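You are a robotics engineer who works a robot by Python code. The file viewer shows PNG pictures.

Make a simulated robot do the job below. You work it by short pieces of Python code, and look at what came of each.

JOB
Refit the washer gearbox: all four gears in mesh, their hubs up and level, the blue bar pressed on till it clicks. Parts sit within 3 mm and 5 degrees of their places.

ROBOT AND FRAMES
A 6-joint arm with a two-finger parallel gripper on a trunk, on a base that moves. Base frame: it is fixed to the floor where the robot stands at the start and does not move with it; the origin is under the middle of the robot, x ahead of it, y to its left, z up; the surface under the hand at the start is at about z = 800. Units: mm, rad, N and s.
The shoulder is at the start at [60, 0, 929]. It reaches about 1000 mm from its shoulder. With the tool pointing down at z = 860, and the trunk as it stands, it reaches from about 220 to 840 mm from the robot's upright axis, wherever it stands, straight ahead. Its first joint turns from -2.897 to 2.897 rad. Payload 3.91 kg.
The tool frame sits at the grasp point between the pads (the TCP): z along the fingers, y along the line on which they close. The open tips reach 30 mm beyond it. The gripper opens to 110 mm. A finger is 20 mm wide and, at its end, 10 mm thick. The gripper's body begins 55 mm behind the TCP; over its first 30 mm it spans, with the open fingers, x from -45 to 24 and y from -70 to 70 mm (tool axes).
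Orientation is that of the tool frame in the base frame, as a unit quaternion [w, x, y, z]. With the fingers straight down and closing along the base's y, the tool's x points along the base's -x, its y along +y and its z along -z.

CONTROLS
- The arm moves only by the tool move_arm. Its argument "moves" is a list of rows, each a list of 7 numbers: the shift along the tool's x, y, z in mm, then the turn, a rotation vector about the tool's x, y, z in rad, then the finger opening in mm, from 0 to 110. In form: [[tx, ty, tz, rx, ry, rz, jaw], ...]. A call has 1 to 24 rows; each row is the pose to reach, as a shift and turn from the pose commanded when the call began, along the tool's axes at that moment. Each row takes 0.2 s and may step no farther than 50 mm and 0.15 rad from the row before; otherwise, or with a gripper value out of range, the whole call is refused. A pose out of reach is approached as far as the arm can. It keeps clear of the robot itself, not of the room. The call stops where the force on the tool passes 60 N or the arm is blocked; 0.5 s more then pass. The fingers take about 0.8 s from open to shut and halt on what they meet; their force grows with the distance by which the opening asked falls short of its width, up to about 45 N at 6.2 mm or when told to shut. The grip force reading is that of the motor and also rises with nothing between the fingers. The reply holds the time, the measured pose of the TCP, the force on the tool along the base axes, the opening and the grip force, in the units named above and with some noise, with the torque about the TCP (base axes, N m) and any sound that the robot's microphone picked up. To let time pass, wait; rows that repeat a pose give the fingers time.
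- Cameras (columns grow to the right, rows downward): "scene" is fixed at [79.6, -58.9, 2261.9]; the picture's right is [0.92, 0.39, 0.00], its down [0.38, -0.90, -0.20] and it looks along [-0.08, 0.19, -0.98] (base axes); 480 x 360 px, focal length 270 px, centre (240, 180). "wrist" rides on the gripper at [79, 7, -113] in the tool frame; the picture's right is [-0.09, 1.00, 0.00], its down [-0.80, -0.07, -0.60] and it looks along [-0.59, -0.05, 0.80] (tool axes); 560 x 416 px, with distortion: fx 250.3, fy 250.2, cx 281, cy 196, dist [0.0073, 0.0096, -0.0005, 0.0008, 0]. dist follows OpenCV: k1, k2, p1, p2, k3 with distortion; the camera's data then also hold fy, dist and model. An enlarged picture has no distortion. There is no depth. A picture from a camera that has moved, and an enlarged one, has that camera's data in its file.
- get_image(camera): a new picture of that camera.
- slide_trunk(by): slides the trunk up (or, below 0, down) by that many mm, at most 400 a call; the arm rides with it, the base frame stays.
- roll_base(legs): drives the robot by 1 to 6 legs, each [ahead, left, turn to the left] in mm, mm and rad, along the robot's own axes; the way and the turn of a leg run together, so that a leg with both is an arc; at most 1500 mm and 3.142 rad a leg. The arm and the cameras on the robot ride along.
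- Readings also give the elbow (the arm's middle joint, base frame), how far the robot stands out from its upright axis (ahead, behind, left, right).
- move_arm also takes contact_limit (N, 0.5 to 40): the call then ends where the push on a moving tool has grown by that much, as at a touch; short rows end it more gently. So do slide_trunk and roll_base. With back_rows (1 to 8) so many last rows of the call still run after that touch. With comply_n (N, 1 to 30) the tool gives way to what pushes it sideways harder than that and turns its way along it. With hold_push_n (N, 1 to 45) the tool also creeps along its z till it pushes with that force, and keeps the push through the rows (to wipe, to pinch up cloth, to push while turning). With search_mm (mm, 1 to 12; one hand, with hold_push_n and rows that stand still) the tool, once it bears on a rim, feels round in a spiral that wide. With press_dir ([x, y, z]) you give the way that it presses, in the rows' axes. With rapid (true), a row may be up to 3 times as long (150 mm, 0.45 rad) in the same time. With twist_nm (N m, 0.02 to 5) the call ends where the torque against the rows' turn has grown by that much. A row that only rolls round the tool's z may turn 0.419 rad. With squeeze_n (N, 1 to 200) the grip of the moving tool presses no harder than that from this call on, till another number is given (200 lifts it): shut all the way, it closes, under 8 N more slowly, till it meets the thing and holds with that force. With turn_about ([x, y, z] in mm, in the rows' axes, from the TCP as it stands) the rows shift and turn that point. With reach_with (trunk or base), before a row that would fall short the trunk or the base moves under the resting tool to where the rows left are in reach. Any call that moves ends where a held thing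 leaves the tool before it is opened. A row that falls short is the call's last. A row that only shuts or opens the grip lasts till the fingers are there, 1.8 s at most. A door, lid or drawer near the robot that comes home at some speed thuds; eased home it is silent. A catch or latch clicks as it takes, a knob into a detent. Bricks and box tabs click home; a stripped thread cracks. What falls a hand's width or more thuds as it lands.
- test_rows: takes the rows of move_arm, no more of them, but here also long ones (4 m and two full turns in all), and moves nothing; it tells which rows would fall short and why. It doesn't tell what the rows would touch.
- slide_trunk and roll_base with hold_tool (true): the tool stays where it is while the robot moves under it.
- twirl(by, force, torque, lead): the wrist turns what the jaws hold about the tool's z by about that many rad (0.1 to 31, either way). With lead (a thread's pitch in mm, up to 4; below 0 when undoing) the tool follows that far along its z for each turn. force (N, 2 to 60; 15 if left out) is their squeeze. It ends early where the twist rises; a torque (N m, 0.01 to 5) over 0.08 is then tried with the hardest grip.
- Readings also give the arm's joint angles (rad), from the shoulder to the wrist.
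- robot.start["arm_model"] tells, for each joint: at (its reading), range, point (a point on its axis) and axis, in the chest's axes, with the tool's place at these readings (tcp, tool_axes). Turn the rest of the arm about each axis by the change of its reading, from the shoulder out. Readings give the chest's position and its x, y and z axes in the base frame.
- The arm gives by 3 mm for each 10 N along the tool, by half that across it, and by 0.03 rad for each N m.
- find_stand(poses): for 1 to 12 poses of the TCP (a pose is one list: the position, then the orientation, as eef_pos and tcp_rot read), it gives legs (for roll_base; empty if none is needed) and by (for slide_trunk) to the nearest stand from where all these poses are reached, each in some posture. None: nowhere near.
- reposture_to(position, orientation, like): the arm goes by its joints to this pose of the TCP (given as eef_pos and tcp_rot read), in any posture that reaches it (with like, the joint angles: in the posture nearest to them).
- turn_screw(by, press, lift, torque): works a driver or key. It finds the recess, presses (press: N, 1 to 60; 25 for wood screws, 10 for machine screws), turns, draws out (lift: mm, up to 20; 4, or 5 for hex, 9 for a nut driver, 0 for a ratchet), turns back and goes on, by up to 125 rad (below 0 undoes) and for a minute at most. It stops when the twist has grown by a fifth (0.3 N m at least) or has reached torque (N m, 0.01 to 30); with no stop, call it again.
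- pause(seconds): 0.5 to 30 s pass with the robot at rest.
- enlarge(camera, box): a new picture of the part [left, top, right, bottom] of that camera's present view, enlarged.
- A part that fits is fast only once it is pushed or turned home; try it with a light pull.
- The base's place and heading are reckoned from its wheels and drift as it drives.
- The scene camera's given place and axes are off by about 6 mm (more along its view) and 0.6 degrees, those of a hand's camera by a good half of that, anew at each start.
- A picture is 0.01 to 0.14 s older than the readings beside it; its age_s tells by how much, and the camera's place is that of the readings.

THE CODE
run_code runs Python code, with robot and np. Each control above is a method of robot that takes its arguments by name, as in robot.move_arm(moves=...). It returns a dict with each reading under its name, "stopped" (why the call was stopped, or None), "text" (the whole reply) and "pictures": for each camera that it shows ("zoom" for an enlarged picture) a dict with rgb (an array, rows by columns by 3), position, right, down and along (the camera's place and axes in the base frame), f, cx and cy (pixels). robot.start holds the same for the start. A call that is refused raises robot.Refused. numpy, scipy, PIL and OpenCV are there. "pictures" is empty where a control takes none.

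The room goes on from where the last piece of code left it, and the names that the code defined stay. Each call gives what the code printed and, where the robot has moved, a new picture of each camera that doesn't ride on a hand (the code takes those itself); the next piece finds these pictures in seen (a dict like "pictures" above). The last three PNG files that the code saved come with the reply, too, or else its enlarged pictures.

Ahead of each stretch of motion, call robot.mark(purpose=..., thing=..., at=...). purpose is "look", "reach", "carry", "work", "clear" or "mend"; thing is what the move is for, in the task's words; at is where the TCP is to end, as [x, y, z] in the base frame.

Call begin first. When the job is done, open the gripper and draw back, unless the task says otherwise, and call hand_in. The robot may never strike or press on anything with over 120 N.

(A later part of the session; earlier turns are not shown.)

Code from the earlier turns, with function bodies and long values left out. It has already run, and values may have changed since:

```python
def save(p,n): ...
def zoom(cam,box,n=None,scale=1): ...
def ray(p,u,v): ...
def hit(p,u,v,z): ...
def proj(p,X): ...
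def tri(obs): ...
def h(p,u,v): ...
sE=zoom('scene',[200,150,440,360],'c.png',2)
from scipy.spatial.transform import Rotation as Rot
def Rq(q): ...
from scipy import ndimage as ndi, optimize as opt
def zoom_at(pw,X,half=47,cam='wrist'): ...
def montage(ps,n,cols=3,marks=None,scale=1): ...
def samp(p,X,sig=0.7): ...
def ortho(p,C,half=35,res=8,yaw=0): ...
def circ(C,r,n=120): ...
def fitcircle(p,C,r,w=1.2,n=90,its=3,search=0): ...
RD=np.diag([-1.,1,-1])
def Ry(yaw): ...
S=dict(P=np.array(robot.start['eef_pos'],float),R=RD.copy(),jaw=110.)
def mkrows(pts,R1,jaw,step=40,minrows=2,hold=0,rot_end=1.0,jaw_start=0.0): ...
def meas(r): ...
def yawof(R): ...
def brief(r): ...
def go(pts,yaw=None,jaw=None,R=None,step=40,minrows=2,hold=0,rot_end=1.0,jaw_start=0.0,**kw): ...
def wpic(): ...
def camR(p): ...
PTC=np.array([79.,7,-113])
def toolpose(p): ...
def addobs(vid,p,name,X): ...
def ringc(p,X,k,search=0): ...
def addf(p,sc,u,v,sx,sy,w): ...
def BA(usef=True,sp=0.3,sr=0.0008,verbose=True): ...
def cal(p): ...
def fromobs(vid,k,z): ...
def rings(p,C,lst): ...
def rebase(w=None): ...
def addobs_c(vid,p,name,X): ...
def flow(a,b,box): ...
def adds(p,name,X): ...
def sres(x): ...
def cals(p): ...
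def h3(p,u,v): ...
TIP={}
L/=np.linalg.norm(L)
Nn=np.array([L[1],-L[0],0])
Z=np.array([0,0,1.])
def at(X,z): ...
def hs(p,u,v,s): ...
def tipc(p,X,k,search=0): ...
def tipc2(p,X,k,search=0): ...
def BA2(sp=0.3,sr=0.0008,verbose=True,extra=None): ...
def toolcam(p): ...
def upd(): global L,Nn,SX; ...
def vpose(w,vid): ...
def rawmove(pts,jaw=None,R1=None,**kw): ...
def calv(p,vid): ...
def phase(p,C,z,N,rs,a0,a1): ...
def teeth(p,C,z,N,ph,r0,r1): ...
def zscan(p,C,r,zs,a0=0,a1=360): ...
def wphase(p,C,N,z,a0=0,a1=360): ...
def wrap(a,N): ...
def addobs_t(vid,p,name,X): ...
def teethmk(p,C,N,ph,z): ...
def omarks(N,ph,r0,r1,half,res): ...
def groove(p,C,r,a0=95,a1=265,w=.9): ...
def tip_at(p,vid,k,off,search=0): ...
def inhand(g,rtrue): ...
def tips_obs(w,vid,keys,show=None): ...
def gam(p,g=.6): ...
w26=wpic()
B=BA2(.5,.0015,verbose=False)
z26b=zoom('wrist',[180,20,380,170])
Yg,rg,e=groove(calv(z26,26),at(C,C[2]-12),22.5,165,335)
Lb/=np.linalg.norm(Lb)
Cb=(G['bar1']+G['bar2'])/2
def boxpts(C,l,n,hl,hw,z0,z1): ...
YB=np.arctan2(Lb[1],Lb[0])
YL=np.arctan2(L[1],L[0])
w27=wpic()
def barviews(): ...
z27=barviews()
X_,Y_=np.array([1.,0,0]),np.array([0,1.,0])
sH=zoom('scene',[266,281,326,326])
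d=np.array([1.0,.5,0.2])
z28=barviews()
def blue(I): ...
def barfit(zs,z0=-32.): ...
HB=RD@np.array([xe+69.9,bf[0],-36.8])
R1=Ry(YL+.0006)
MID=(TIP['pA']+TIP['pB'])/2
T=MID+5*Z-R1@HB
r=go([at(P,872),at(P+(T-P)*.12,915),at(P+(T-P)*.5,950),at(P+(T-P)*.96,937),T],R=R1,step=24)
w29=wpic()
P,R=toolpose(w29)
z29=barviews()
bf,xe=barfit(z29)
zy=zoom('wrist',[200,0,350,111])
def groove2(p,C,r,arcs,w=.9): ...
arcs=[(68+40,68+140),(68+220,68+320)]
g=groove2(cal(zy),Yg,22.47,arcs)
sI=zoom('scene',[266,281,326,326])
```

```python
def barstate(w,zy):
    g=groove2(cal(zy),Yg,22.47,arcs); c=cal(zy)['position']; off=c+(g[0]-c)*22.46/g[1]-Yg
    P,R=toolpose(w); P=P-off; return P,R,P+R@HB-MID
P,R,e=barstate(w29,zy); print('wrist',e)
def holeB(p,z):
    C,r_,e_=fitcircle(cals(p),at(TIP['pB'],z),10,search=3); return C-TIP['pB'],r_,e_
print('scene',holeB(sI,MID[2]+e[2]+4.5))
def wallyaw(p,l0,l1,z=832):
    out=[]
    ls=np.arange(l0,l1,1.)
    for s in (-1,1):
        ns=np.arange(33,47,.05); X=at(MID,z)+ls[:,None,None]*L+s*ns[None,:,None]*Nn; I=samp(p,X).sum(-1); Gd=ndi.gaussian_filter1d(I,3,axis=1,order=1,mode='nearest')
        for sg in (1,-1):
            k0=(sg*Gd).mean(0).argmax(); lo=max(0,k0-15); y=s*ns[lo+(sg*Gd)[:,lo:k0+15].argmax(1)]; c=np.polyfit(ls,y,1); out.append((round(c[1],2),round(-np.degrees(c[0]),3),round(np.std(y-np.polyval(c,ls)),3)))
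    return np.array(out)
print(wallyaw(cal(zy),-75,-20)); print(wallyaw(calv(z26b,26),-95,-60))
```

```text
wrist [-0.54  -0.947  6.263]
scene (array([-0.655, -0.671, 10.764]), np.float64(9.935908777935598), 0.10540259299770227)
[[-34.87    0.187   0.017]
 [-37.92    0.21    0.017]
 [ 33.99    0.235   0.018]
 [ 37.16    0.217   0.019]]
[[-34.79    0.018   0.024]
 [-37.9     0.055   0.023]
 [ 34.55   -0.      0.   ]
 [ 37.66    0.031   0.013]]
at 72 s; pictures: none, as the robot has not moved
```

```python
S['P']=P.copy(); e2=e+.17*Nn; T=P-e2+[0.1,-0.1,0]
R1=Rot.from_rotvec([0,0,np.radians(.2)]).as_matrix()@S['R']
r=rawmove([T+dz*Z for dz in (4,2,0.5,-1,-2.5,-4,-5.5,-7,-8.5,-10,-11.5,-13)],R1=R1,contact_limit=9)
print(r['text'])
def barcheck():
    global w30,zy,sI,P,R,e
    w30=wpic(); zy=zoom('wrist',[200,0,350,111]); barfit(barviews()); P,R,e=barstate(w30,zy); print('wrist',e,R[2,:2]); print(wallyaw(cal(zy),-75,-20)[:,1].mean(),np.degrees(yawof(R)-YL))
    sI=zoom('scene',[266,281,326,326]); print('scene',holeB(sI,MID[2]+e[2]+4.5))
    montage([w30,zy],'a.png',2,scale=1.5); montage([sI],'b.png',1,scale=2.5)
barcheck()
```

```text
t 75.4 pos [ 439.7 -258.8  905.3] cmd [ 439.7 -258.8  905.3] yaw 68.40 z [-0.001  0.002 -1.   ] F [-1.4, -2.1, -1.1] M [-0.05, 0.03, -0.08] w 10.8 44.5 stop stopped in row 12: the force on the tool changed by as much as was asked; the commanded pose now lies on the row's line, as far along as the tool got
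clock: 75.4
eef_pos: [439.7, -258.8, 905.3]
tcp_rot: [0.0, -0.562, 0.827, 0.001]
ft_force: [-1.4, -2.1, -1.1]
moment: [-0.05, 0.03, -0.08]
gripper_width: 10.8
finger_force: 44.5
joint angles: [0.454, 0.503, 0.0, 1.576, -0.002, 1.061, -1.646]
elbow: [209.7, -71.5, 1328.9]
joints allow a turn about the tool's z of: [4.538, -1.222]
trunk travel left (down, up): [-344.0, 196.0]
robot x, y, heading: [-1.6, 1.4, -0.002]
stands out: [523.0, 280.0, 280.0, 355.0]
chest position: [1.6, -0.9, 928.2]
chest axes: [[1.0, 0.0, -0.0007], [0.0, 1.0, 0.0008], [0.0007, -0.0008, 1.0]]
heard: snap
stopped in row 12: the force on the tool changed by as much as was asked; the commanded pose now lies on the row's line, as far along as the tool got
y0 -0.06 yaw -0.0012 z -32.50 pitch 0.0135 res 0.025348087524100116 rib end -70.35 -70.0
wrist [-0.087 -0.275 -9.788] [-0.002  0.001]
0.07 0.23847781220867537
scene (array([ 0.31 , -0.198, -5.287]), np.float64(9.901049436258983), 0.1207079480355926)
at 75 s; pictures: scene, a.png, b.png
```

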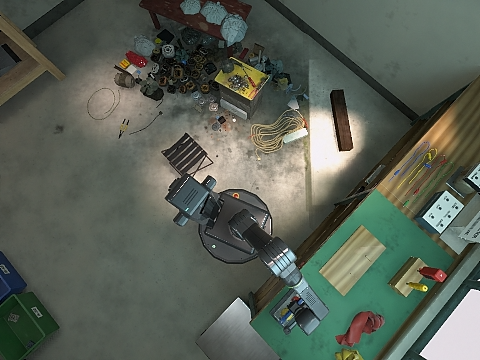

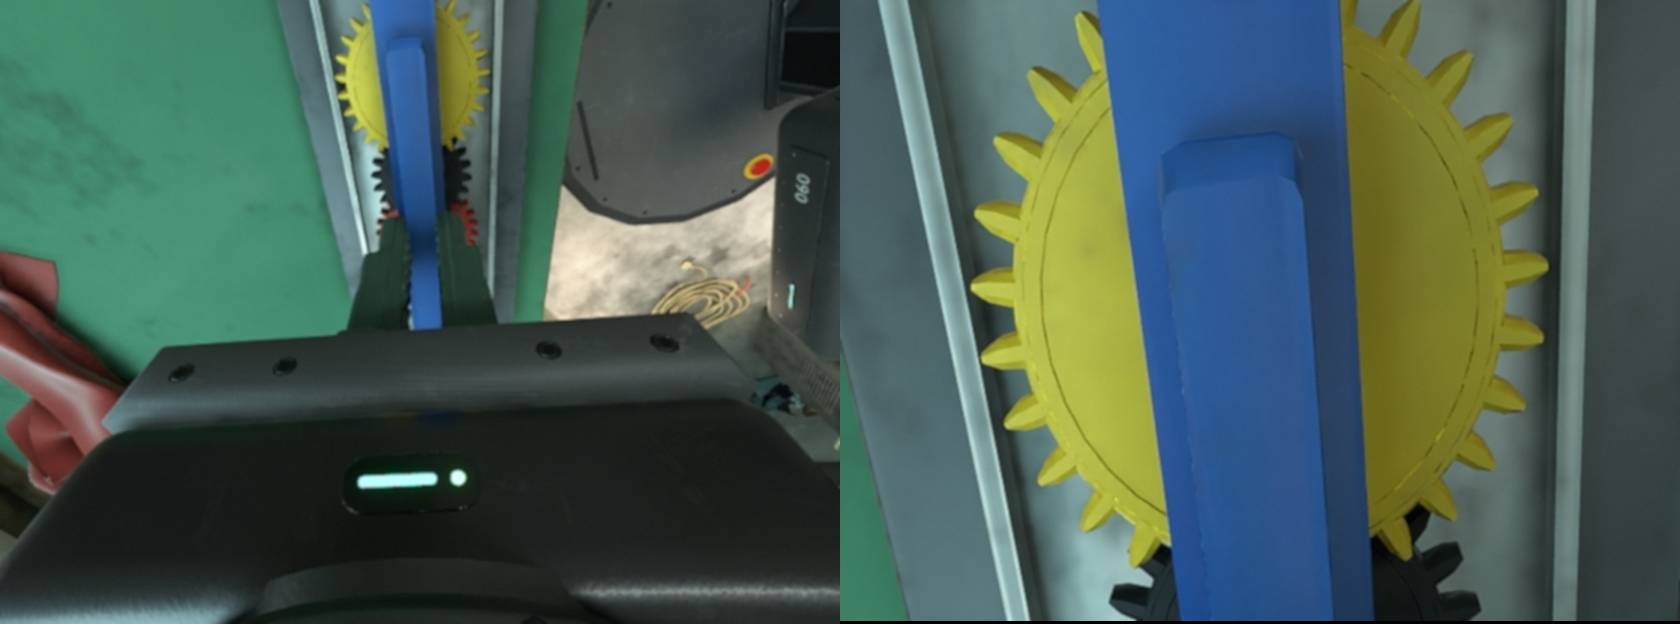

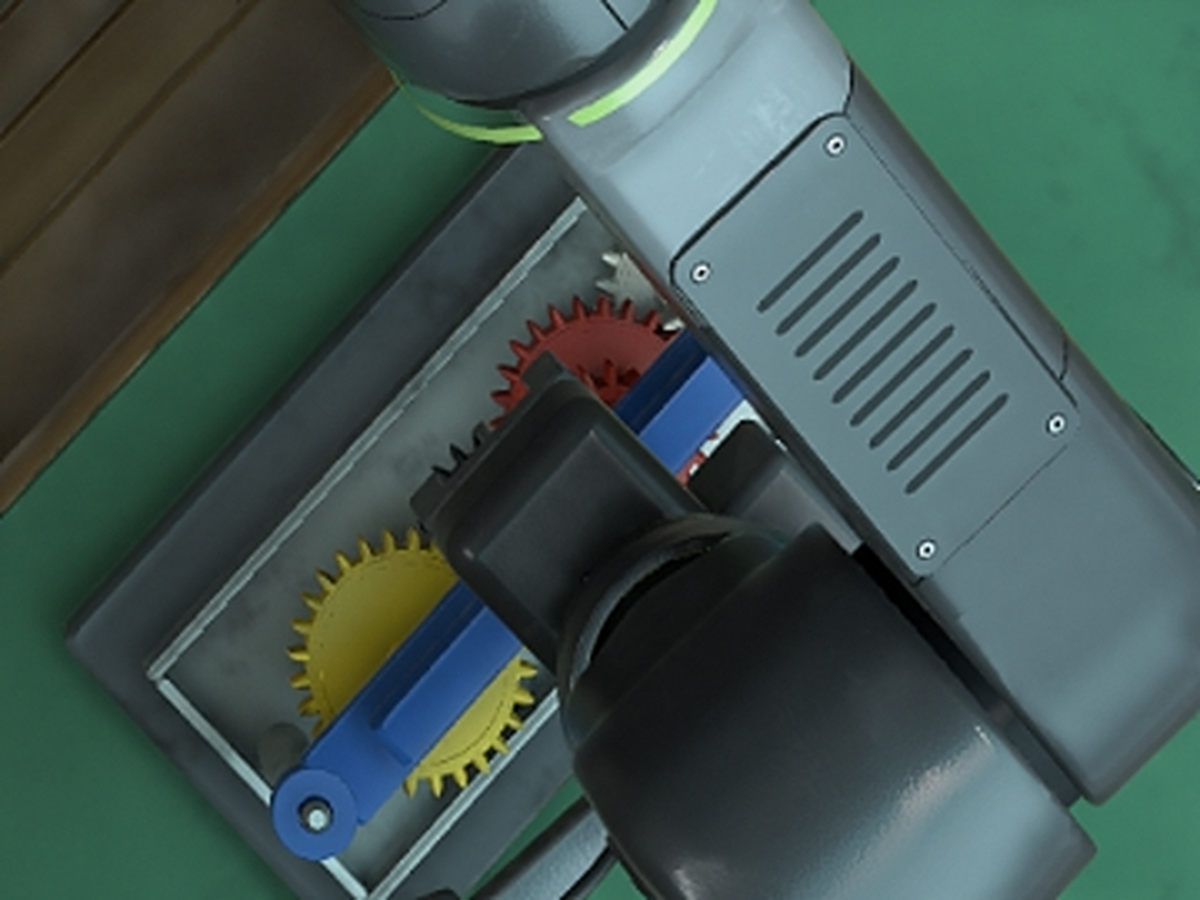

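```python
S['P']=P.copy(); Pseat=P.copy()
robot.mark(purpose='work',thing='blue bar',at=Pseat.tolist())
r=rawmove([Pseat+1*Z]+[Pseat+1.8*Z]*3); print(r['text'])
barcheck()
```

```text
t 76.2 pos [ 439.7 -258.8  905.3] cmd [ 440.149 -256.921  907.231] yaw 68.40 z [-0.001  0.002 -1.   ] F [-1.8, -0.6, -6.1] M [-0.03, 0.0, -0.08] w 10.8 45.5 stop None
clock: 76.2
eef_pos: [439.7, -258.8, 905.3]
tcp_rot: [0.0, -0.562, 0.827, 0.001]
ft_force: [-1.8, -0.6, -6.1]
mean force: [-1.49, -0.62, -6.58]
moment: [-0.03, 0.0, -0.08]
gripper_width: 10.8
finger_force: 45.5
joint angles: [0.454, 0.501, 0.0, 1.578, -0.002, 1.061, -1.646]
elbow: [207.1, -69.9, 1328.7]
joints allow a turn about the tool's z of: [4.538, -1.222]
trunk travel left (down, up): [-344.0, 196.0]
robot x, y, heading: [-1.6, 1.4, -0.002]
stands out: [523.0, 280.0, 280.0, 355.0]
chest position: [1.8, -1.0, 928.2]
chest axes: [[1.0, 0.0, -0.001], [0.0, 1.0, 0.001], [0.001, -0.001, 1.0]]
y0 -0.06 yaw -0.0013 z -32.57 pitch 0.0130 res 0.03476701921159542 rib end -70.35 -70.0
wrist [-0.087 -0.274 -9.769] [-0.002  0.002]
0.0765 0.2357826291631786
scene (array([ 0.288, -0.193, -5.268]), np.float64(9.892244458025637), 0.11615395112529381)
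at 76 s; pictures: scene, a.png, b.png
```

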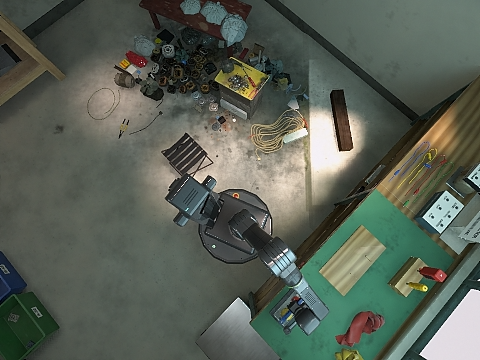

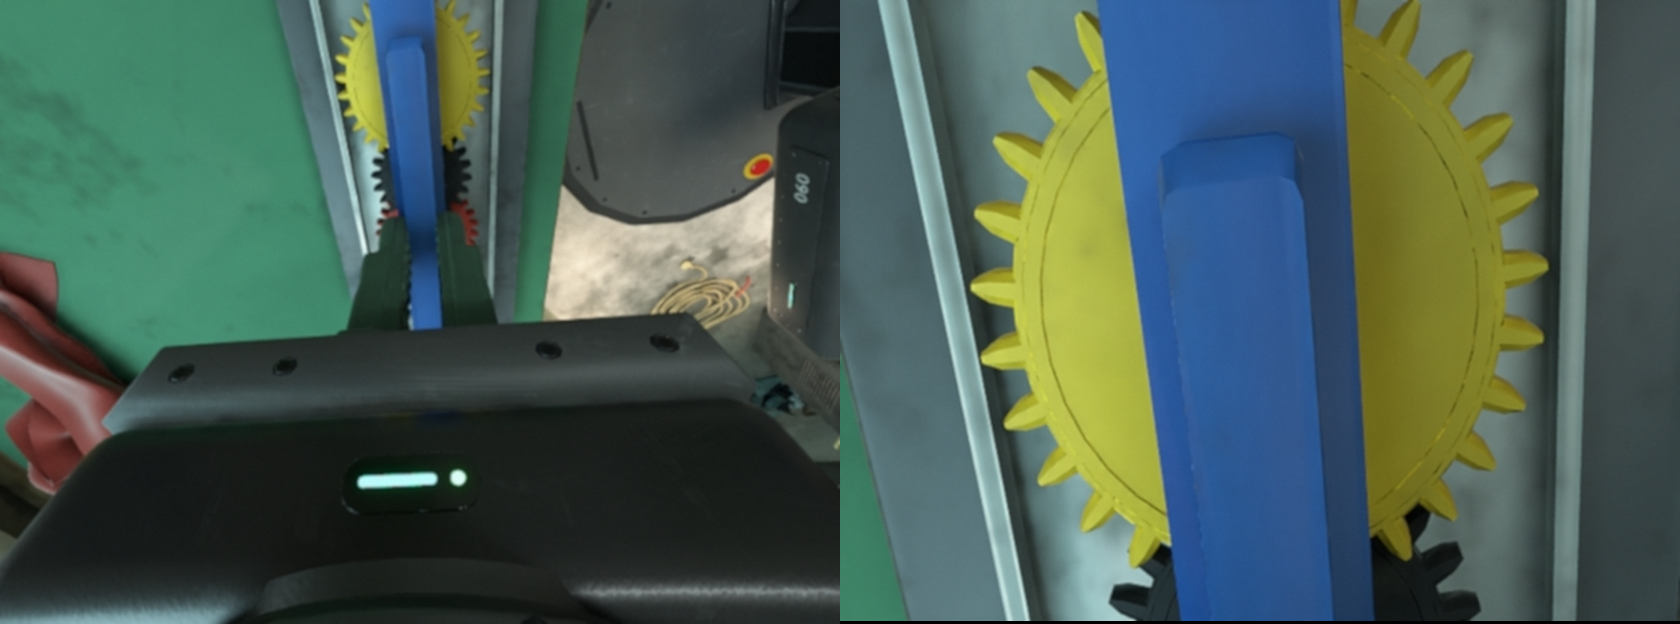

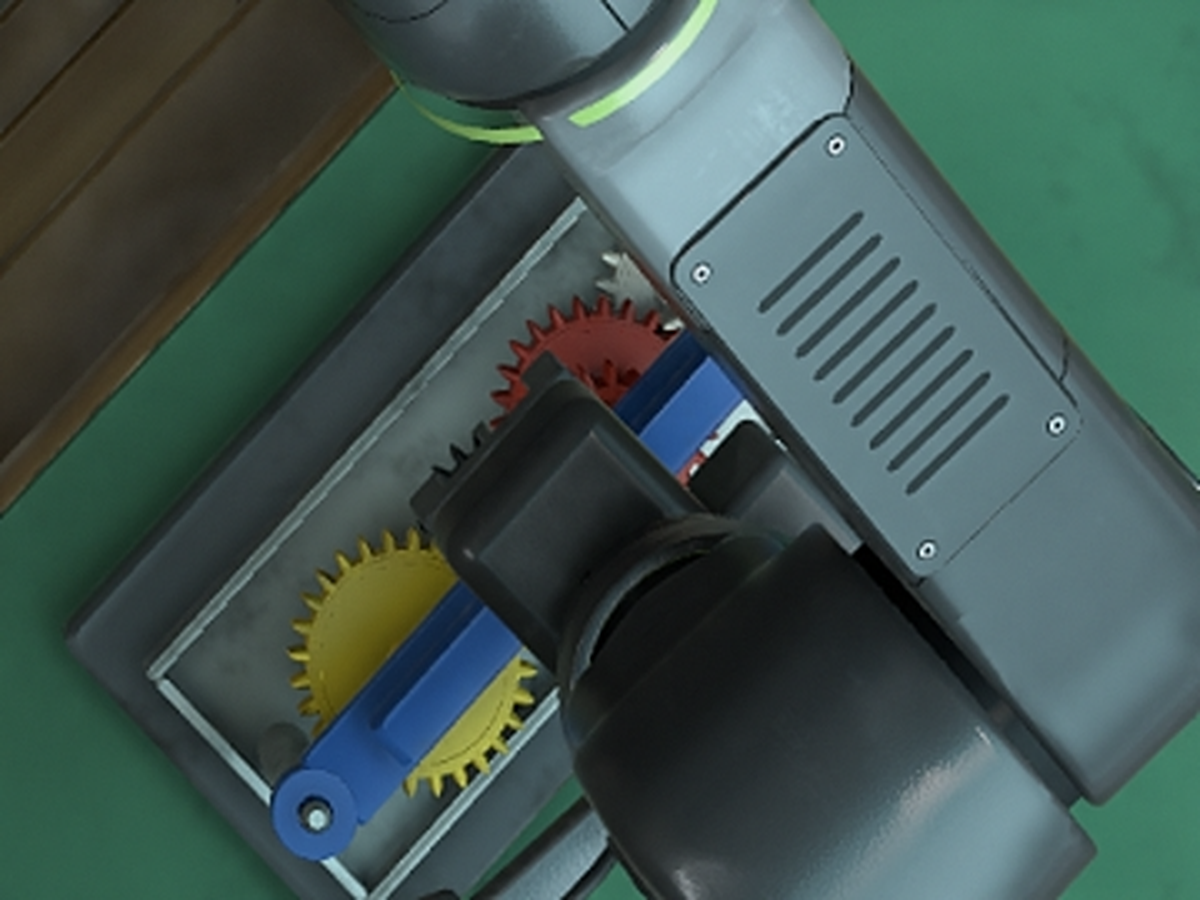

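```python
E=np.array([515,-75,1030.])
robot.mark(purpose='clear',thing='blue bar',at=E.tolist())
r=robot.move_arm(moves=[[0,0,1.8,0,0,0,0],[0,0,1.8,0,0,0,45]]); S['P']=Pseat.copy(); S['jaw']=45; brief(r)
r=go([at(Pseat,935),at(Pseat+(E-Pseat)*.25,985),E],jaw=80,step=34); print(r['text'])
sJ=zoom('scene',[266,281,326,326]); montage([sJ],'b.png',1,scale=2.5)
for k in ('pA','pB'):
    C,r_,e_=fitcircle(cals(sJ),TIP[k]-5.3*Z,10,search=3); C2,r2,e2=fitcircle(cals(sJ),TIP[k],2.2,w=.7); print(k,'bar eye',C-TIP[k],r_,'pin',C2-TIP[k],r2)
sK=zoom('scene',[200,150,440,360]); montage([sE,sK],'a.png',2,scale=1.8)
```

```text
t 77.3 pos [ 440.1 -257.5  906.1] cmd [ 440.149 -256.921  905.431] yaw 68.40 z [-0.001  0.002 -1.   ] F [-0.9, 0.1, -0.3] M [0.01, 0.0, -0.03] w 44.6 0.0 stop None
t 80.1 pos [ 518.6  -79.6 1029.7] cmd [ 515.  -75. 1030.] yaw 68.24 z [-0.002 -0.001 -1.   ] F [-0.1, -1.0, -0.6] M [-0.01, -0.03, 0.02] w 80.6 0.0 stop None
clock: 80.1
eef_pos: [518.6, -79.6, 1029.7]
tcp_rot: [-0.001, -0.561, 0.828, 0.0]
ft_force: [-0.1, -1.0, -0.6]
moment: [-0.01, -0.03, 0.02]
gripper_width: 80.6
finger_force: 0.0
joint angles: [0.028, 0.38, 0.0, 1.363, -0.003, 1.398, -1.218]
elbow: [171.6, -4.0, 1348.5]
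joints allow a turn about the tool's z of: [4.189, -1.745]
trunk travel left (down, up): [-344.0, 196.0]
robot x, y, heading: [-1.6, 1.4, -0.002]
stands out: [579.0, 280.0, 280.0, 280.0]
chest position: [1.7, -0.3, 928.6]
chest axes: [[1.0, 0.0, -0.0009], [0.0, 1.0, 0.0001], [0.0009, -0.0001, 1.0]]
pA bar eye [-0.093 -0.095 -5.3  ] 10.055691376652305 pin [-0.088  0.108  0.   ] 1.9924837663394064
pB bar eye [ 0.293 -0.191 -5.3  ] 9.938734353353519 pin [-0.111  0.091  0.   ] 1.9503770996314036
at 80 s; pictures: scene, b.png, a.png
```

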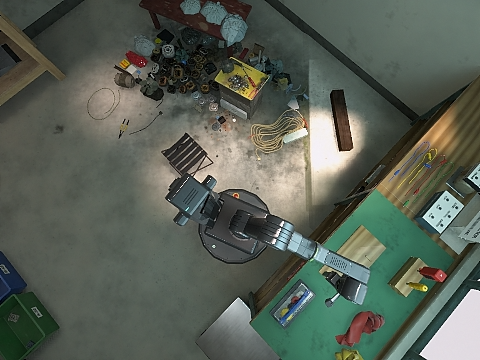

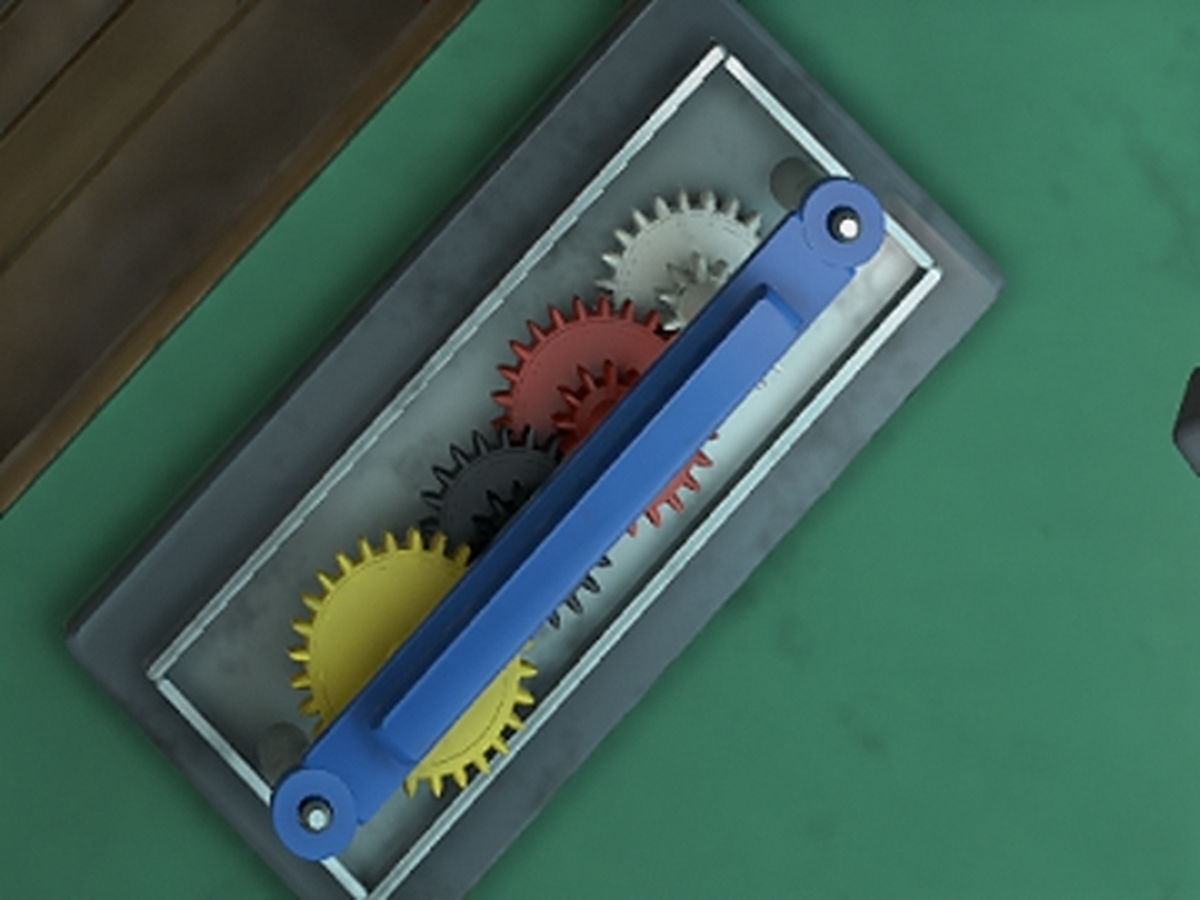

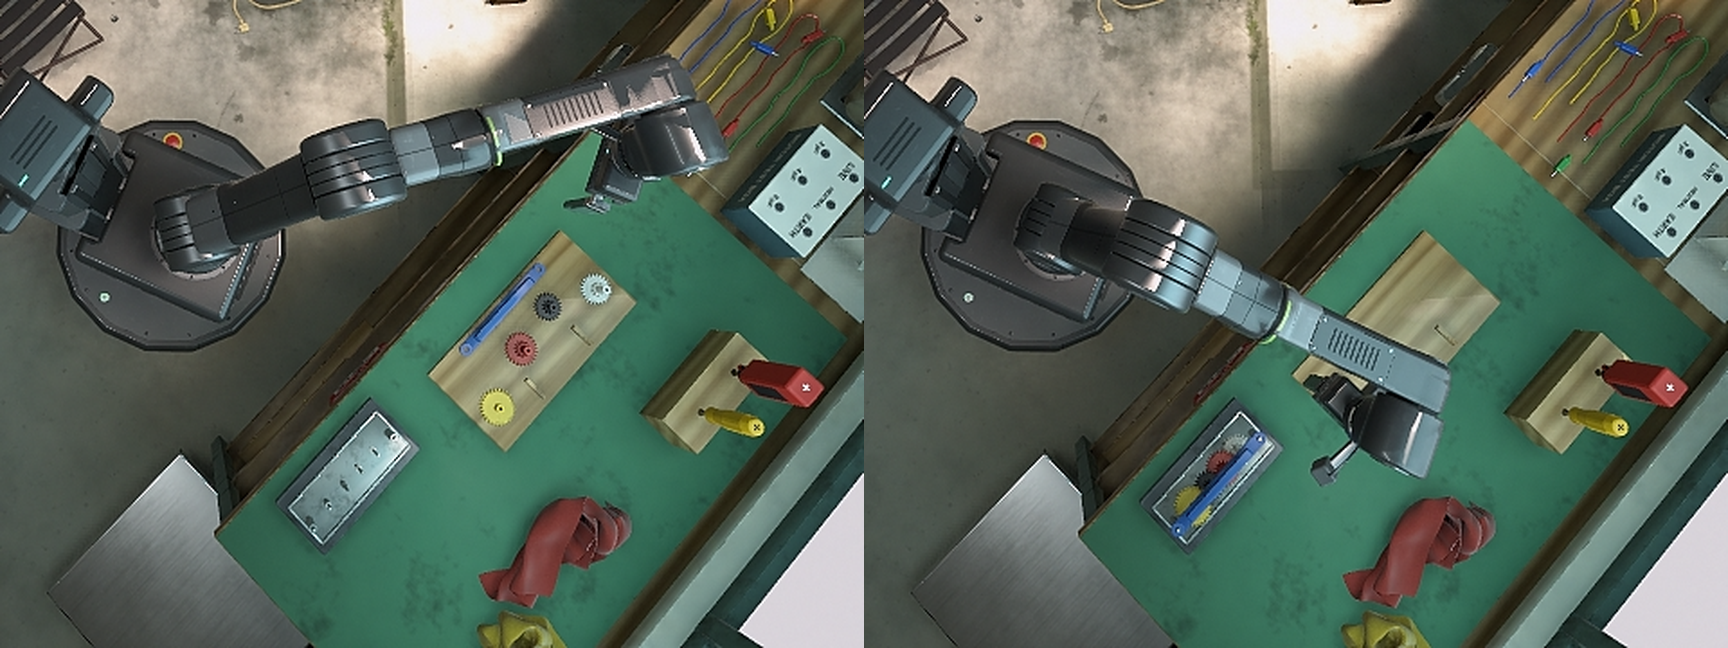

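Request:
hand_in()

```text
Handed in.
```

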